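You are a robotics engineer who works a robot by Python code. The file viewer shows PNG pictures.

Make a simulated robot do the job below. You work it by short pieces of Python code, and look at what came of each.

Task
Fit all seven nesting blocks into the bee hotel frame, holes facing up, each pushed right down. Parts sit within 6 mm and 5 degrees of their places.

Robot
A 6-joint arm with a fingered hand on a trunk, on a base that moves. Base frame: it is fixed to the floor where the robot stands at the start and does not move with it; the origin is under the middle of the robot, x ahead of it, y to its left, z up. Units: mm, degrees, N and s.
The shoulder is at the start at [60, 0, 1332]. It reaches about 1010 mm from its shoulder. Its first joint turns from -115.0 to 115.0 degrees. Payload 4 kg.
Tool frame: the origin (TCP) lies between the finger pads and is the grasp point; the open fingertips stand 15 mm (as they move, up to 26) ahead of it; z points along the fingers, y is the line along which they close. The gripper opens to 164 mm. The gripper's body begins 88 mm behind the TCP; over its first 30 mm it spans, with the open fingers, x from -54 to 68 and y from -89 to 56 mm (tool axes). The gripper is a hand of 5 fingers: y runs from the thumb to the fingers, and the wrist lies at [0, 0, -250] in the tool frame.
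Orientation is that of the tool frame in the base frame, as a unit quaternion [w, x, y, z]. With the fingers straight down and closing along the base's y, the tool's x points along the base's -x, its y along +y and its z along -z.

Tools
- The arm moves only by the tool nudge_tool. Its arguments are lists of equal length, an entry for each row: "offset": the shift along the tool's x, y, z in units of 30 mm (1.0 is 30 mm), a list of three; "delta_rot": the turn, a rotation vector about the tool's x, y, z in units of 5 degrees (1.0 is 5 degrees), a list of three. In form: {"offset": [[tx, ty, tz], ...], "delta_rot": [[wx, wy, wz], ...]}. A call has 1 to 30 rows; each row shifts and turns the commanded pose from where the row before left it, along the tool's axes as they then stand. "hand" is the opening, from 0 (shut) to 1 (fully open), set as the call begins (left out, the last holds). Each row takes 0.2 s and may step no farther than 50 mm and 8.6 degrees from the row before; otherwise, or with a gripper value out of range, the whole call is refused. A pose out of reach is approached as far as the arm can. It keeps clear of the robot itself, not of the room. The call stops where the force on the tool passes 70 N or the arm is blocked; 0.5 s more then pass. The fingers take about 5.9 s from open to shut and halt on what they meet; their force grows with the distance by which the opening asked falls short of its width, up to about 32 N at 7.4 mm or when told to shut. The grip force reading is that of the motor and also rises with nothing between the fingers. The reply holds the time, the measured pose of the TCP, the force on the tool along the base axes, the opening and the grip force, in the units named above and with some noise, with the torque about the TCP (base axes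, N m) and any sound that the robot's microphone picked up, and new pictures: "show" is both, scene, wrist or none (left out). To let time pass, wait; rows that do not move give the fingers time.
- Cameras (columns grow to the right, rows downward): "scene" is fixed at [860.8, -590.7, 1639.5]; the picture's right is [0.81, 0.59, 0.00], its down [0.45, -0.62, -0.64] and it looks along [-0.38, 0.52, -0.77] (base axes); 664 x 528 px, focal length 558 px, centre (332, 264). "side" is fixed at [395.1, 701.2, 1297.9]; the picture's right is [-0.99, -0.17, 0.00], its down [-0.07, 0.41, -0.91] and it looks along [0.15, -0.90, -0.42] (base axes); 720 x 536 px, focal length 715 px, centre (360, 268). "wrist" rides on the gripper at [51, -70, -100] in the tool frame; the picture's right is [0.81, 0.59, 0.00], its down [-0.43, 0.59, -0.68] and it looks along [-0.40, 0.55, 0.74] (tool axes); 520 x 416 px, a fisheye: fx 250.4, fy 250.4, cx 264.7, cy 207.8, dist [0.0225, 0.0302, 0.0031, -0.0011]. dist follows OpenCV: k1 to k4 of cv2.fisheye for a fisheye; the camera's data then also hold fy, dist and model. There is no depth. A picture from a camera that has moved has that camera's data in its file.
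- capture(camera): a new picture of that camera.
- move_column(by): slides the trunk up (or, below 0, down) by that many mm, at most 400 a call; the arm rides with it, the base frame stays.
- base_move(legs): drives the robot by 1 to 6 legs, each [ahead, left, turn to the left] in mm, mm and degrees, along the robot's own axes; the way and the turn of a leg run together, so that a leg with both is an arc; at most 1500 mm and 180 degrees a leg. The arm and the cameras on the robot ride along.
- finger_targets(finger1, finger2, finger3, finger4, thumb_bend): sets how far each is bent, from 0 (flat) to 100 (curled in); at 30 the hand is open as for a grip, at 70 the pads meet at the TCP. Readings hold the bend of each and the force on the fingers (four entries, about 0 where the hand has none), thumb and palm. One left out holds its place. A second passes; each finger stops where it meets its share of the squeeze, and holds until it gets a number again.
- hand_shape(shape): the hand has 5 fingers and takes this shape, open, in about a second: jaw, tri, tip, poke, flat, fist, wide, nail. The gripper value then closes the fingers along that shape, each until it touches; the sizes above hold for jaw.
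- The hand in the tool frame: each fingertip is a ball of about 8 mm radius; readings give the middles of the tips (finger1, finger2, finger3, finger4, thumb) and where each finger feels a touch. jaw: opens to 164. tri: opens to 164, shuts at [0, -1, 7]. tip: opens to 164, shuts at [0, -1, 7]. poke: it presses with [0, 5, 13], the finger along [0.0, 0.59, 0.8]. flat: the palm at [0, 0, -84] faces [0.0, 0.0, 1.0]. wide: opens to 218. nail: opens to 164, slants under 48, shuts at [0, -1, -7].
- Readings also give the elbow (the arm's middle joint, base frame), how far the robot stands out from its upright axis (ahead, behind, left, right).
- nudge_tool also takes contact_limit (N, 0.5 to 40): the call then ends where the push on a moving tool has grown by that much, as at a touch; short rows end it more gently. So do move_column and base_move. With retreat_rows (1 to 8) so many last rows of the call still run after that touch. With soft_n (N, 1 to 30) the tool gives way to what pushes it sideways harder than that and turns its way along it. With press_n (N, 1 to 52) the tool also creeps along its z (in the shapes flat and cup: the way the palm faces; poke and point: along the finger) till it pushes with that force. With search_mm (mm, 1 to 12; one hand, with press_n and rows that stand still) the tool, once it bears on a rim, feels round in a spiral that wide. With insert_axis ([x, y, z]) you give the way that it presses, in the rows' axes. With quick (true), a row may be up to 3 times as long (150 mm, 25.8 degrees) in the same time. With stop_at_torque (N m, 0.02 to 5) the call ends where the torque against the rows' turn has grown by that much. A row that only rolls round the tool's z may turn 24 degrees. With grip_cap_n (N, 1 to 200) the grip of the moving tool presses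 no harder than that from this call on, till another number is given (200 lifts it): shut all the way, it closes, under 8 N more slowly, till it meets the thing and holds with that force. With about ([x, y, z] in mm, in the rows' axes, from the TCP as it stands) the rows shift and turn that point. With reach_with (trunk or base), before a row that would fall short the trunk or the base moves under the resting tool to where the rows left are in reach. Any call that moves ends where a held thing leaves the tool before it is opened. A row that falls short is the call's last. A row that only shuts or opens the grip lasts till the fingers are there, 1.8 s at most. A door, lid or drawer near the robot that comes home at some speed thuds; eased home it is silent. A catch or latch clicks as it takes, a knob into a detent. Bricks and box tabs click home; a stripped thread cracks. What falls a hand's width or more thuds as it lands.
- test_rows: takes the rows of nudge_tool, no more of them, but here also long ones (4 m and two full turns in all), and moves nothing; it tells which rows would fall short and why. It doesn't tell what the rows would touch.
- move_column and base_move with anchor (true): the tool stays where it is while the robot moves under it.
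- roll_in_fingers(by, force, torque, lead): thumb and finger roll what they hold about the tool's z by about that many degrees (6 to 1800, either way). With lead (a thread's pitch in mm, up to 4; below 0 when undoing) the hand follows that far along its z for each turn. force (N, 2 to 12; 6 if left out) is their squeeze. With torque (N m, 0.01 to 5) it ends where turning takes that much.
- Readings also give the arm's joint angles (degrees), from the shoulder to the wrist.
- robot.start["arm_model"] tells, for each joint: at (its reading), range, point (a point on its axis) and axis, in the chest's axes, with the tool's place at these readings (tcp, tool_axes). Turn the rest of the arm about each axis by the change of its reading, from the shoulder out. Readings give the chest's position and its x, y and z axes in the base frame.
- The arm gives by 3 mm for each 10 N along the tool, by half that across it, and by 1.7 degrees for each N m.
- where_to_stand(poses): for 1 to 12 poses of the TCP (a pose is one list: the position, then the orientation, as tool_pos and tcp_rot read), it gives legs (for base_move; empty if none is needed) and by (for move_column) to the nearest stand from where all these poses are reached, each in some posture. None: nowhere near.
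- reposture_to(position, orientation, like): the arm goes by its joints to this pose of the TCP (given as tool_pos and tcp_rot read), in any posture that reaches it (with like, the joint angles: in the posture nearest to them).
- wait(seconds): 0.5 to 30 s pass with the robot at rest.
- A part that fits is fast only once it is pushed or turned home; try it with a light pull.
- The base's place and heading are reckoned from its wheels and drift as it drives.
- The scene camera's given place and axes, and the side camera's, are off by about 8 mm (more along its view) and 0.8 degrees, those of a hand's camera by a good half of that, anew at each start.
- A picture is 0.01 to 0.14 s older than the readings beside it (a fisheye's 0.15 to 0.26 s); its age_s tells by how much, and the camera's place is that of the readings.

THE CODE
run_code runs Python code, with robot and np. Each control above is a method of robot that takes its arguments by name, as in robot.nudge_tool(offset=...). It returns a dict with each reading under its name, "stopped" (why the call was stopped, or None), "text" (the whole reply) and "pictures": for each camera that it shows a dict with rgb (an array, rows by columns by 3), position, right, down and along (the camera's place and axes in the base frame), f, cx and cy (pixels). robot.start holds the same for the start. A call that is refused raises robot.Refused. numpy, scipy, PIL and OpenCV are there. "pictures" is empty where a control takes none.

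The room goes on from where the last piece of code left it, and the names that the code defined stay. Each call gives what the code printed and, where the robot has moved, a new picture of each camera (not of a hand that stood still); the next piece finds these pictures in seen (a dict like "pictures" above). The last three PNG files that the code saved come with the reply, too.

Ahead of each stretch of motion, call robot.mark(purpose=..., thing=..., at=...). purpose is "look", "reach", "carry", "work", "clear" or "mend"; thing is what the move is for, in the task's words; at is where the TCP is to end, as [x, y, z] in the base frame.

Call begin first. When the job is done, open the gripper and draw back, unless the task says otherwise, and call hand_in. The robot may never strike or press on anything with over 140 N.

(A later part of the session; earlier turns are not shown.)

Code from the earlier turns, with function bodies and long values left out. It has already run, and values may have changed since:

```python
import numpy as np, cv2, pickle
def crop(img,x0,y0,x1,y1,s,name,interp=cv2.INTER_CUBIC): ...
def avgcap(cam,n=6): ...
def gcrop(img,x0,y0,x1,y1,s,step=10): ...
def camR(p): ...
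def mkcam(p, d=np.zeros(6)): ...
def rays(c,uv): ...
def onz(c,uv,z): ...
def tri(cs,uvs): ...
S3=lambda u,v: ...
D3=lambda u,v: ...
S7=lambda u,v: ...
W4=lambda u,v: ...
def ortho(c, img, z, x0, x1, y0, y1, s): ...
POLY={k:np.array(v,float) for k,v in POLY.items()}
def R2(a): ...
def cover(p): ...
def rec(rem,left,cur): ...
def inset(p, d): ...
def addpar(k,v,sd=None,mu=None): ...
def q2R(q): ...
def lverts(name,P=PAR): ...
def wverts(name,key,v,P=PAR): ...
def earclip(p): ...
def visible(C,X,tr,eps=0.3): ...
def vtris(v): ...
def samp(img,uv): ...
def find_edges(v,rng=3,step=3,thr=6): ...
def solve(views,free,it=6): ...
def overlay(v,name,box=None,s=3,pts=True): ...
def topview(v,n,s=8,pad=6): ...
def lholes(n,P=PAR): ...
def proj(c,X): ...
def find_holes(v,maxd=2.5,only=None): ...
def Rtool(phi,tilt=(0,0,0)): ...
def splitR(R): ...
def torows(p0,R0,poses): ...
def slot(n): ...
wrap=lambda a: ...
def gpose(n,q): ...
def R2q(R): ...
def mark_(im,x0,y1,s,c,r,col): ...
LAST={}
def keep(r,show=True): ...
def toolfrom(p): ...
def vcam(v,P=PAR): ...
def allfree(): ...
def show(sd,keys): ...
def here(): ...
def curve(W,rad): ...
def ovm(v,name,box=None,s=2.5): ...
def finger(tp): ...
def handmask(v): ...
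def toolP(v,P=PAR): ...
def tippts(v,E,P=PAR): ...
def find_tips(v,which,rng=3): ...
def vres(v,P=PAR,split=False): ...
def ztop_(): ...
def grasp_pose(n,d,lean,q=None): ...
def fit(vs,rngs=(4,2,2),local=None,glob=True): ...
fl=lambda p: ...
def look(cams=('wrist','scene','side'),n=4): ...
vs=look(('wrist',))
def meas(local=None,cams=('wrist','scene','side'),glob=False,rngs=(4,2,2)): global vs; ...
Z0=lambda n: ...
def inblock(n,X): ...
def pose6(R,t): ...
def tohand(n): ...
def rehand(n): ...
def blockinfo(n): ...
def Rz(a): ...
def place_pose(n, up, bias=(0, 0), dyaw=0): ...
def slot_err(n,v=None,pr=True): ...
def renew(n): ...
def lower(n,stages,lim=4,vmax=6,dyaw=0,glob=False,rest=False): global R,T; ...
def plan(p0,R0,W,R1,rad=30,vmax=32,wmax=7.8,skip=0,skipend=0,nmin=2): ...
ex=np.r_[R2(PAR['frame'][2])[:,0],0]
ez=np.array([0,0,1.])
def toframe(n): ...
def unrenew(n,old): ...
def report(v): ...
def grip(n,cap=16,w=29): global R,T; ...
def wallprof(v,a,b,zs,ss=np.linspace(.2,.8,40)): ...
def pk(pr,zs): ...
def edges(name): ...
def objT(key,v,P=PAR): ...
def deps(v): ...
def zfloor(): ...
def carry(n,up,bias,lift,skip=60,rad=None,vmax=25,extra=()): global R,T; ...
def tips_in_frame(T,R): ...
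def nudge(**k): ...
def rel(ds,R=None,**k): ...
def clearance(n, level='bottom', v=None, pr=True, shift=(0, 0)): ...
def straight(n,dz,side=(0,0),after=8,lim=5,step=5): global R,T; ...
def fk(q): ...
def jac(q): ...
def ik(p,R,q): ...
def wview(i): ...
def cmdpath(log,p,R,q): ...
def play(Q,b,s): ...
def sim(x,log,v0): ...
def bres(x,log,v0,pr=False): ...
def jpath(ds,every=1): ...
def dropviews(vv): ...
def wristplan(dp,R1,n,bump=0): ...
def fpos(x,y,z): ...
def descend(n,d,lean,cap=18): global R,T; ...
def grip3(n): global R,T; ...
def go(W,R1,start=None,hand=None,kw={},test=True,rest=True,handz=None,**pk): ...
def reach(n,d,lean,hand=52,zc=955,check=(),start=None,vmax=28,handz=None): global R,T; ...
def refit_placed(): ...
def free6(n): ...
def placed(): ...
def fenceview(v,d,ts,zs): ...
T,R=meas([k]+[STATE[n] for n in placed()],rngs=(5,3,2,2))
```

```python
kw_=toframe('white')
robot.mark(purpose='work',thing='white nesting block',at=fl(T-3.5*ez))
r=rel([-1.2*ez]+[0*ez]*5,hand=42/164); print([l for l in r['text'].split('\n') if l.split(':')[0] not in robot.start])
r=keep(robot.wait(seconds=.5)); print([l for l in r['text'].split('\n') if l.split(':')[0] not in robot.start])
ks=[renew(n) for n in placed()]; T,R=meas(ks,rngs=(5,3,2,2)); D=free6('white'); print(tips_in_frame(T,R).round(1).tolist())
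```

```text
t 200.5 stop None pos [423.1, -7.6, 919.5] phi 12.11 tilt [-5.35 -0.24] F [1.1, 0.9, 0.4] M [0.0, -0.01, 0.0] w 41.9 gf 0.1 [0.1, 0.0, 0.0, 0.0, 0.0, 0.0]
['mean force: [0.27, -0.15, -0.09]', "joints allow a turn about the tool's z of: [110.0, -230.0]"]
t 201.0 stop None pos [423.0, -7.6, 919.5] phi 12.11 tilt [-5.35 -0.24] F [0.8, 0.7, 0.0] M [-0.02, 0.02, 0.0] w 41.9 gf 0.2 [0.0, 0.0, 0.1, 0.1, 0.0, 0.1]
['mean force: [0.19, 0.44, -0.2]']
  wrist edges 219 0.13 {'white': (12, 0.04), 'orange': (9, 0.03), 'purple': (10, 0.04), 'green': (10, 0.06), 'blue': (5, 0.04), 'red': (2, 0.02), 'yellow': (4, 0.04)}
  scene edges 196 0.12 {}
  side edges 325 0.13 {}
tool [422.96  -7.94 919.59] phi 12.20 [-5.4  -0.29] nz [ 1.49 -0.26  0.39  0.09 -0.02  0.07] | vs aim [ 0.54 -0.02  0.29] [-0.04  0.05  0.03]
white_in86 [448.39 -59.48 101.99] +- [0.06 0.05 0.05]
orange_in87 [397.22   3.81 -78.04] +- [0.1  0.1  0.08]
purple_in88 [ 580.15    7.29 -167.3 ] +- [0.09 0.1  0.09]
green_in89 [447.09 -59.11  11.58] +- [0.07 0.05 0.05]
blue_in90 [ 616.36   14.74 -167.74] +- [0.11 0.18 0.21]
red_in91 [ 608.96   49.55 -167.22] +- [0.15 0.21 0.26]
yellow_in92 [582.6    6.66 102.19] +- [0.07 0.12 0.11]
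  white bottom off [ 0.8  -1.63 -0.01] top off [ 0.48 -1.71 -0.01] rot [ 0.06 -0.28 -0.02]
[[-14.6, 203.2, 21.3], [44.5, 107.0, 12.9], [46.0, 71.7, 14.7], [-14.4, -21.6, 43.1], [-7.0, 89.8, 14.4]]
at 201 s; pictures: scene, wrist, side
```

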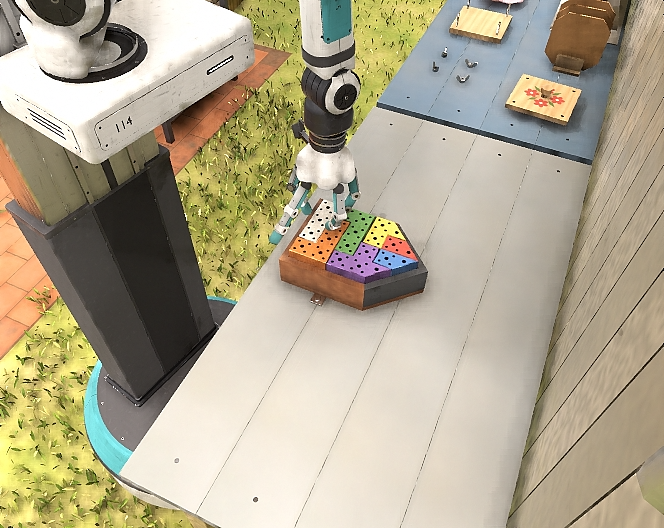

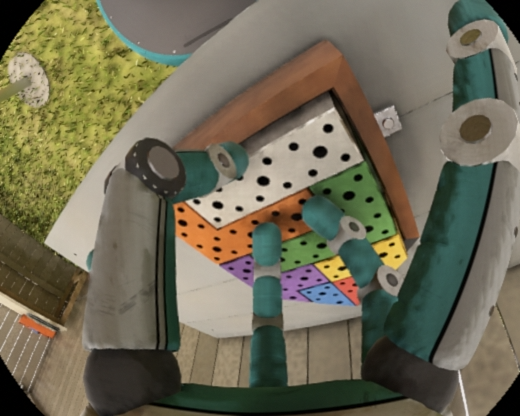

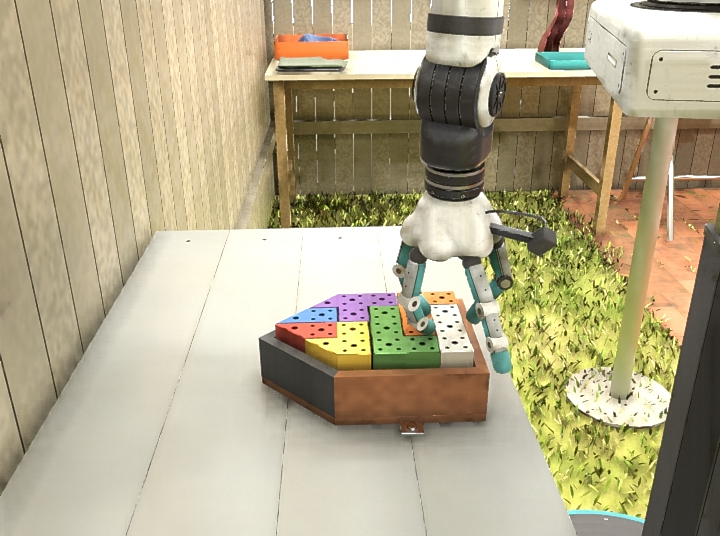

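```python
r=rel([-1*ex]*3+[0*ez]*2+[-1.5*ez]*7,hand=14/164,contact_limit=10)
T,R=meas(); print(tips_in_frame(T,R).round(1).tolist())
E_=T+np.array([55,-25,170.])
robot.mark(purpose='clear',thing='bee hotel frame',at=fl(E_))
r=go([T+70*ez,E_],Rtool(12),start=(T,R),hand=1.0,rad=50,skip=70,vmax=11)
ks=[renew(n) for n in placed()]; T,R=meas(ks,rngs=(4,3,2,2))
print('each block against its place (mm, degrees):')
for n in POLY: D=free6(n); print('     largest corner offset %.1f'%np.linalg.norm(D,axis=1).max())
print(LAST['width'])
crop(vs[1]['p']['rgb'],265,180,445,320,6,'a.png'); crop(vs[2]['p']['rgb'],245,275,505,445,4,'b.png')
```

```text
t 204.9 stop stopped in row 11: the force on the tool changed by as much as was asked; the commanded pose now lies on the row's line, as far along as the tool got pos [418.8, -6.8, 915.6] phi 12.11 tilt [-5.26 -0.31] F [0.2, 0.7, 2.9] M [0.07, -0.01, -0.01] w 13.7 gf 0.0 [0.0, 2.7, 0.0, 0.0, 0.4, 0.1]
  wrist edges 212 0.12 {'white': (7, 0.14), 'orange': (6, 0.05), 'purple': (8, 0.05), 'green': (8, 0.08), 'blue': (4, 0.04), 'yellow': (2, 0.04)}
  scene edges 191 0.13 {}
  side edges 320 0.13 {'white': (4, 0.15)}
tool [420.59  -6.85 916.69] phi 12.12 [-5.34 -0.28] nz [ 0.63  0.46  0.27 -0.08  0.13 -0.07] | vs aim [-1.83  1.08 -2.6 ] [ 0.02  0.05 -0.04]
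[[-17.1, 204.3, 18.6], [31.4, 98.9, 10.4], [32.7, 82.4, 12.7], [-16.3, -17.2, 36.3], [5.7, 90.9, 10.1]]
t 209.1 stop None pos [475.9, -33.0, 1086.1] phi 11.61 tilt [-0.03  0.32] F [0.0, 0.1, 0.3] M [0.0, -0.01, -0.02] w 163.6 gf 0.0 [0.1, 0.0, 0.0, 0.0, 0.0, 0.1]
  rest F [0.0, 0.3, 0.0] M [0.0, 0.04, 0.0] q [-28.1, 12.2, 0.0, 137.9, -0.1, 30.1, 16.4]
  rows 19 aim [ 475.59  -31.85 1086.69]
  wrist edges 221 0.12 {'white': (15, 0.03), 'orange': (20, 0.03), 'purple': (16, 0.04), 'green': (20, 0.03), 'blue': (6, 0.04), 'red': (6, 0.02), 'yellow': (11, 0.02)}
  scene edges 199 0.12 {}
  side edges 344 0.13 {}
tool [ 474.58  -32.83 1086.85] phi 11.90 [-0.19  0.19] nz [-0.36 -0.06 -0.6   0.03  0.06  0.  ] | vs aim [-1.01 -0.98  0.16] [-0.19  0.19 -0.1 ]
white_in93 [448.34 -59.61 101.99] +- [0.07 0.06 0.06]
orange_in94 [397.28   3.89 -78.08] +- [0.05 0.07 0.05]
purple_in95 [ 580.16    7.27 -167.31] +- [0.08 0.09 0.08]
green_in96 [447.09 -59.1   11.55] +- [0.06 0.05 0.05]
blue_in97 [ 616.38   14.77 -167.77] +- [0.11 0.18 0.22]
red_in98 [ 608.99   49.48 -167.25] +- [0.12 0.17 0.2 ]
yellow_in99 [582.58   6.68 102.19] +- [0.06 0.11 0.1 ]
each block against its place (mm, degrees):
  white bottom off [ 0.11 -1.82 -0.  ] top off [ 0.4  -1.83 -0.  ] rot [ 0.    0.24 -0.04]
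     largest corner offset 1.9
  orange bottom off [-0.48 -0.96 -0.07] top off [-0.55 -0.98 -0.07] rot [ 0.02 -0.06 -0.1 ]
     largest corner offset 1.2
  purple bottom off [ 0.07 -0.55 -0.08] top off [ 0.02 -0.48 -0.08] rot [-0.06 -0.04  0.65]
     largest corner offset 1.2
  green bottom off [-0.41 -1.29 -0.03] top off [-0.27 -1.39 -0.03] rot [ 0.08  0.12 -0.47]
     largest corner offset 1.8
  blue bottom off [ 0.75 -0.15 -0.13] top off [ 0.76 -0.2  -0.13] rot [0.04 0.01 0.22]
     largest corner offset 0.9
  red bottom off [ 0.94 -0.98 -0.08] top off [ 0.93 -1.01 -0.08] rot [ 0.03 -0.01  0.7 ]
     largest corner offset 1.8
  yellow bottom off [ 1.7  -0.85 -0.07] top off [ 1.75 -1.01 -0.07] rot [0.13 0.04 0.17]
     largest corner offset 2.2
163.6
at 210 s; pictures: scene, wrist, side, a.png, b.png
```

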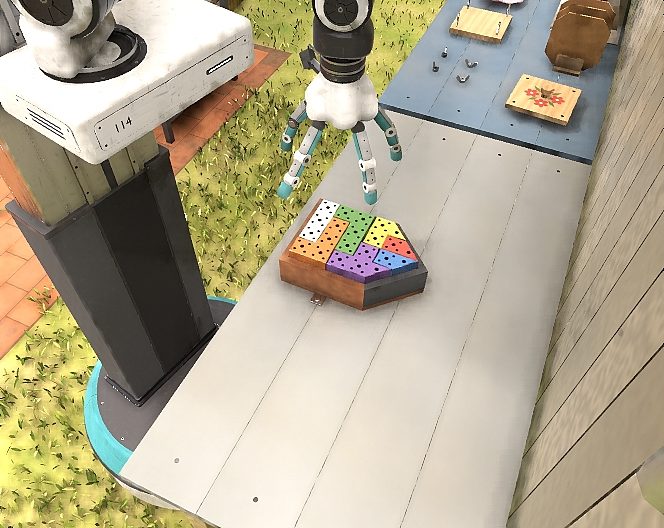

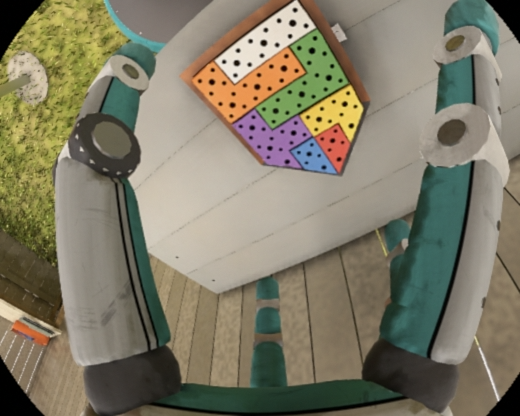

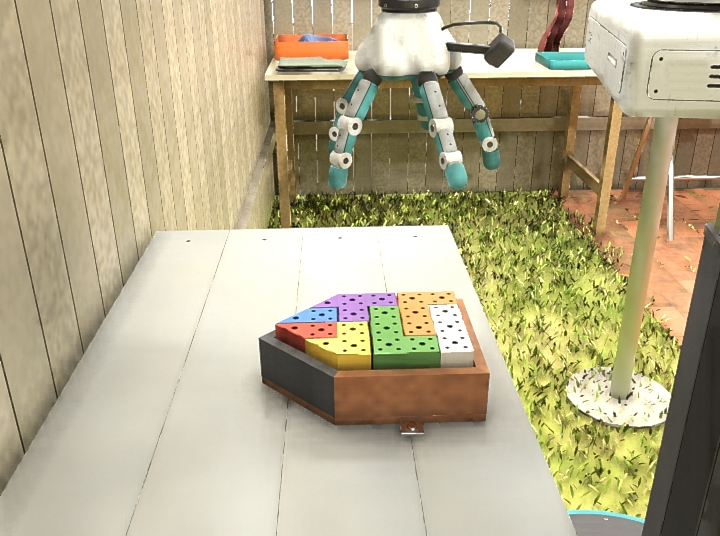

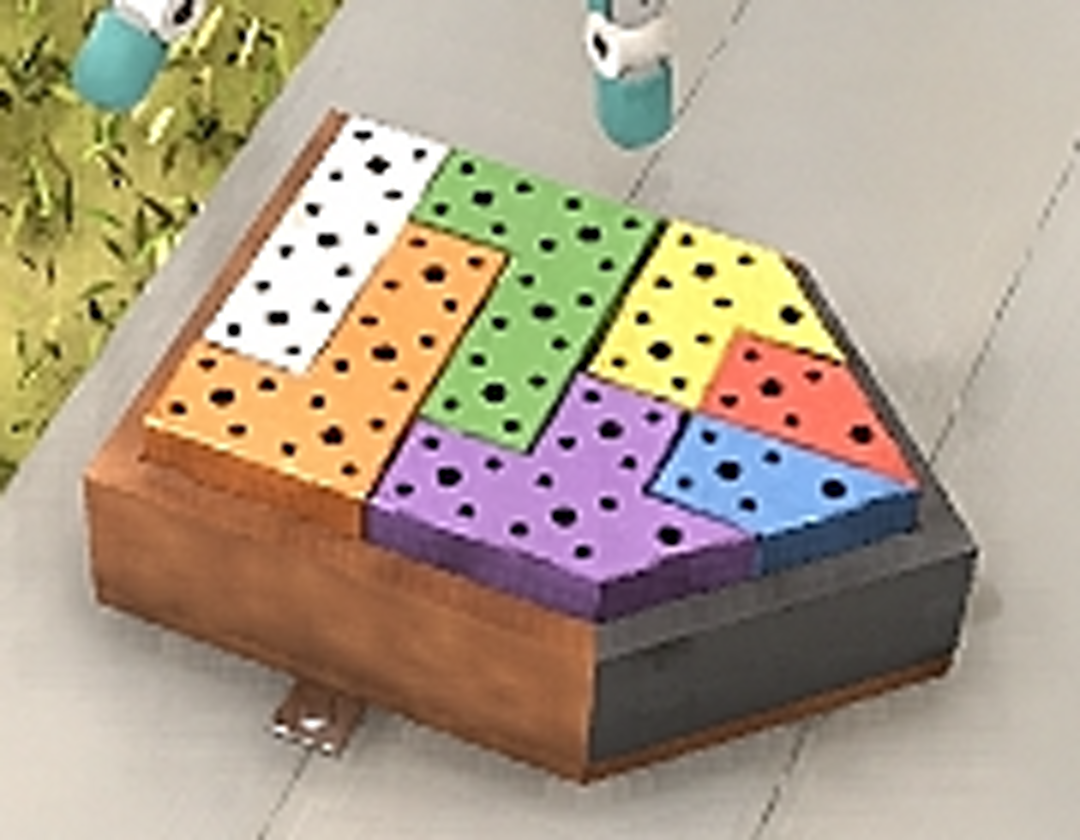

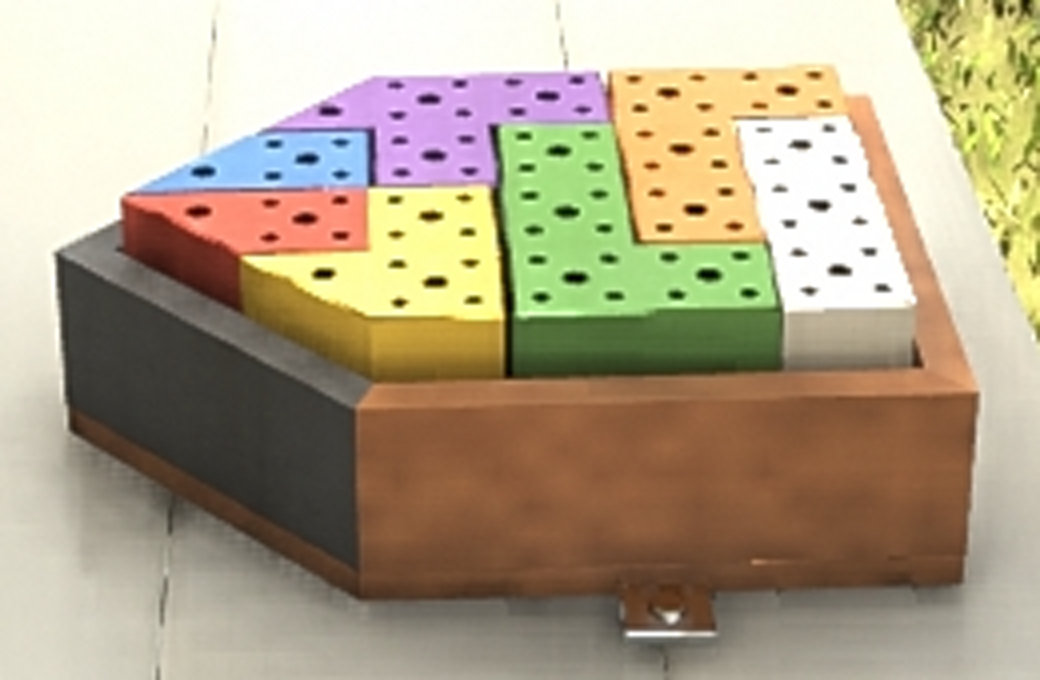

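Request:
hand_in()

```text
Handed in.
```

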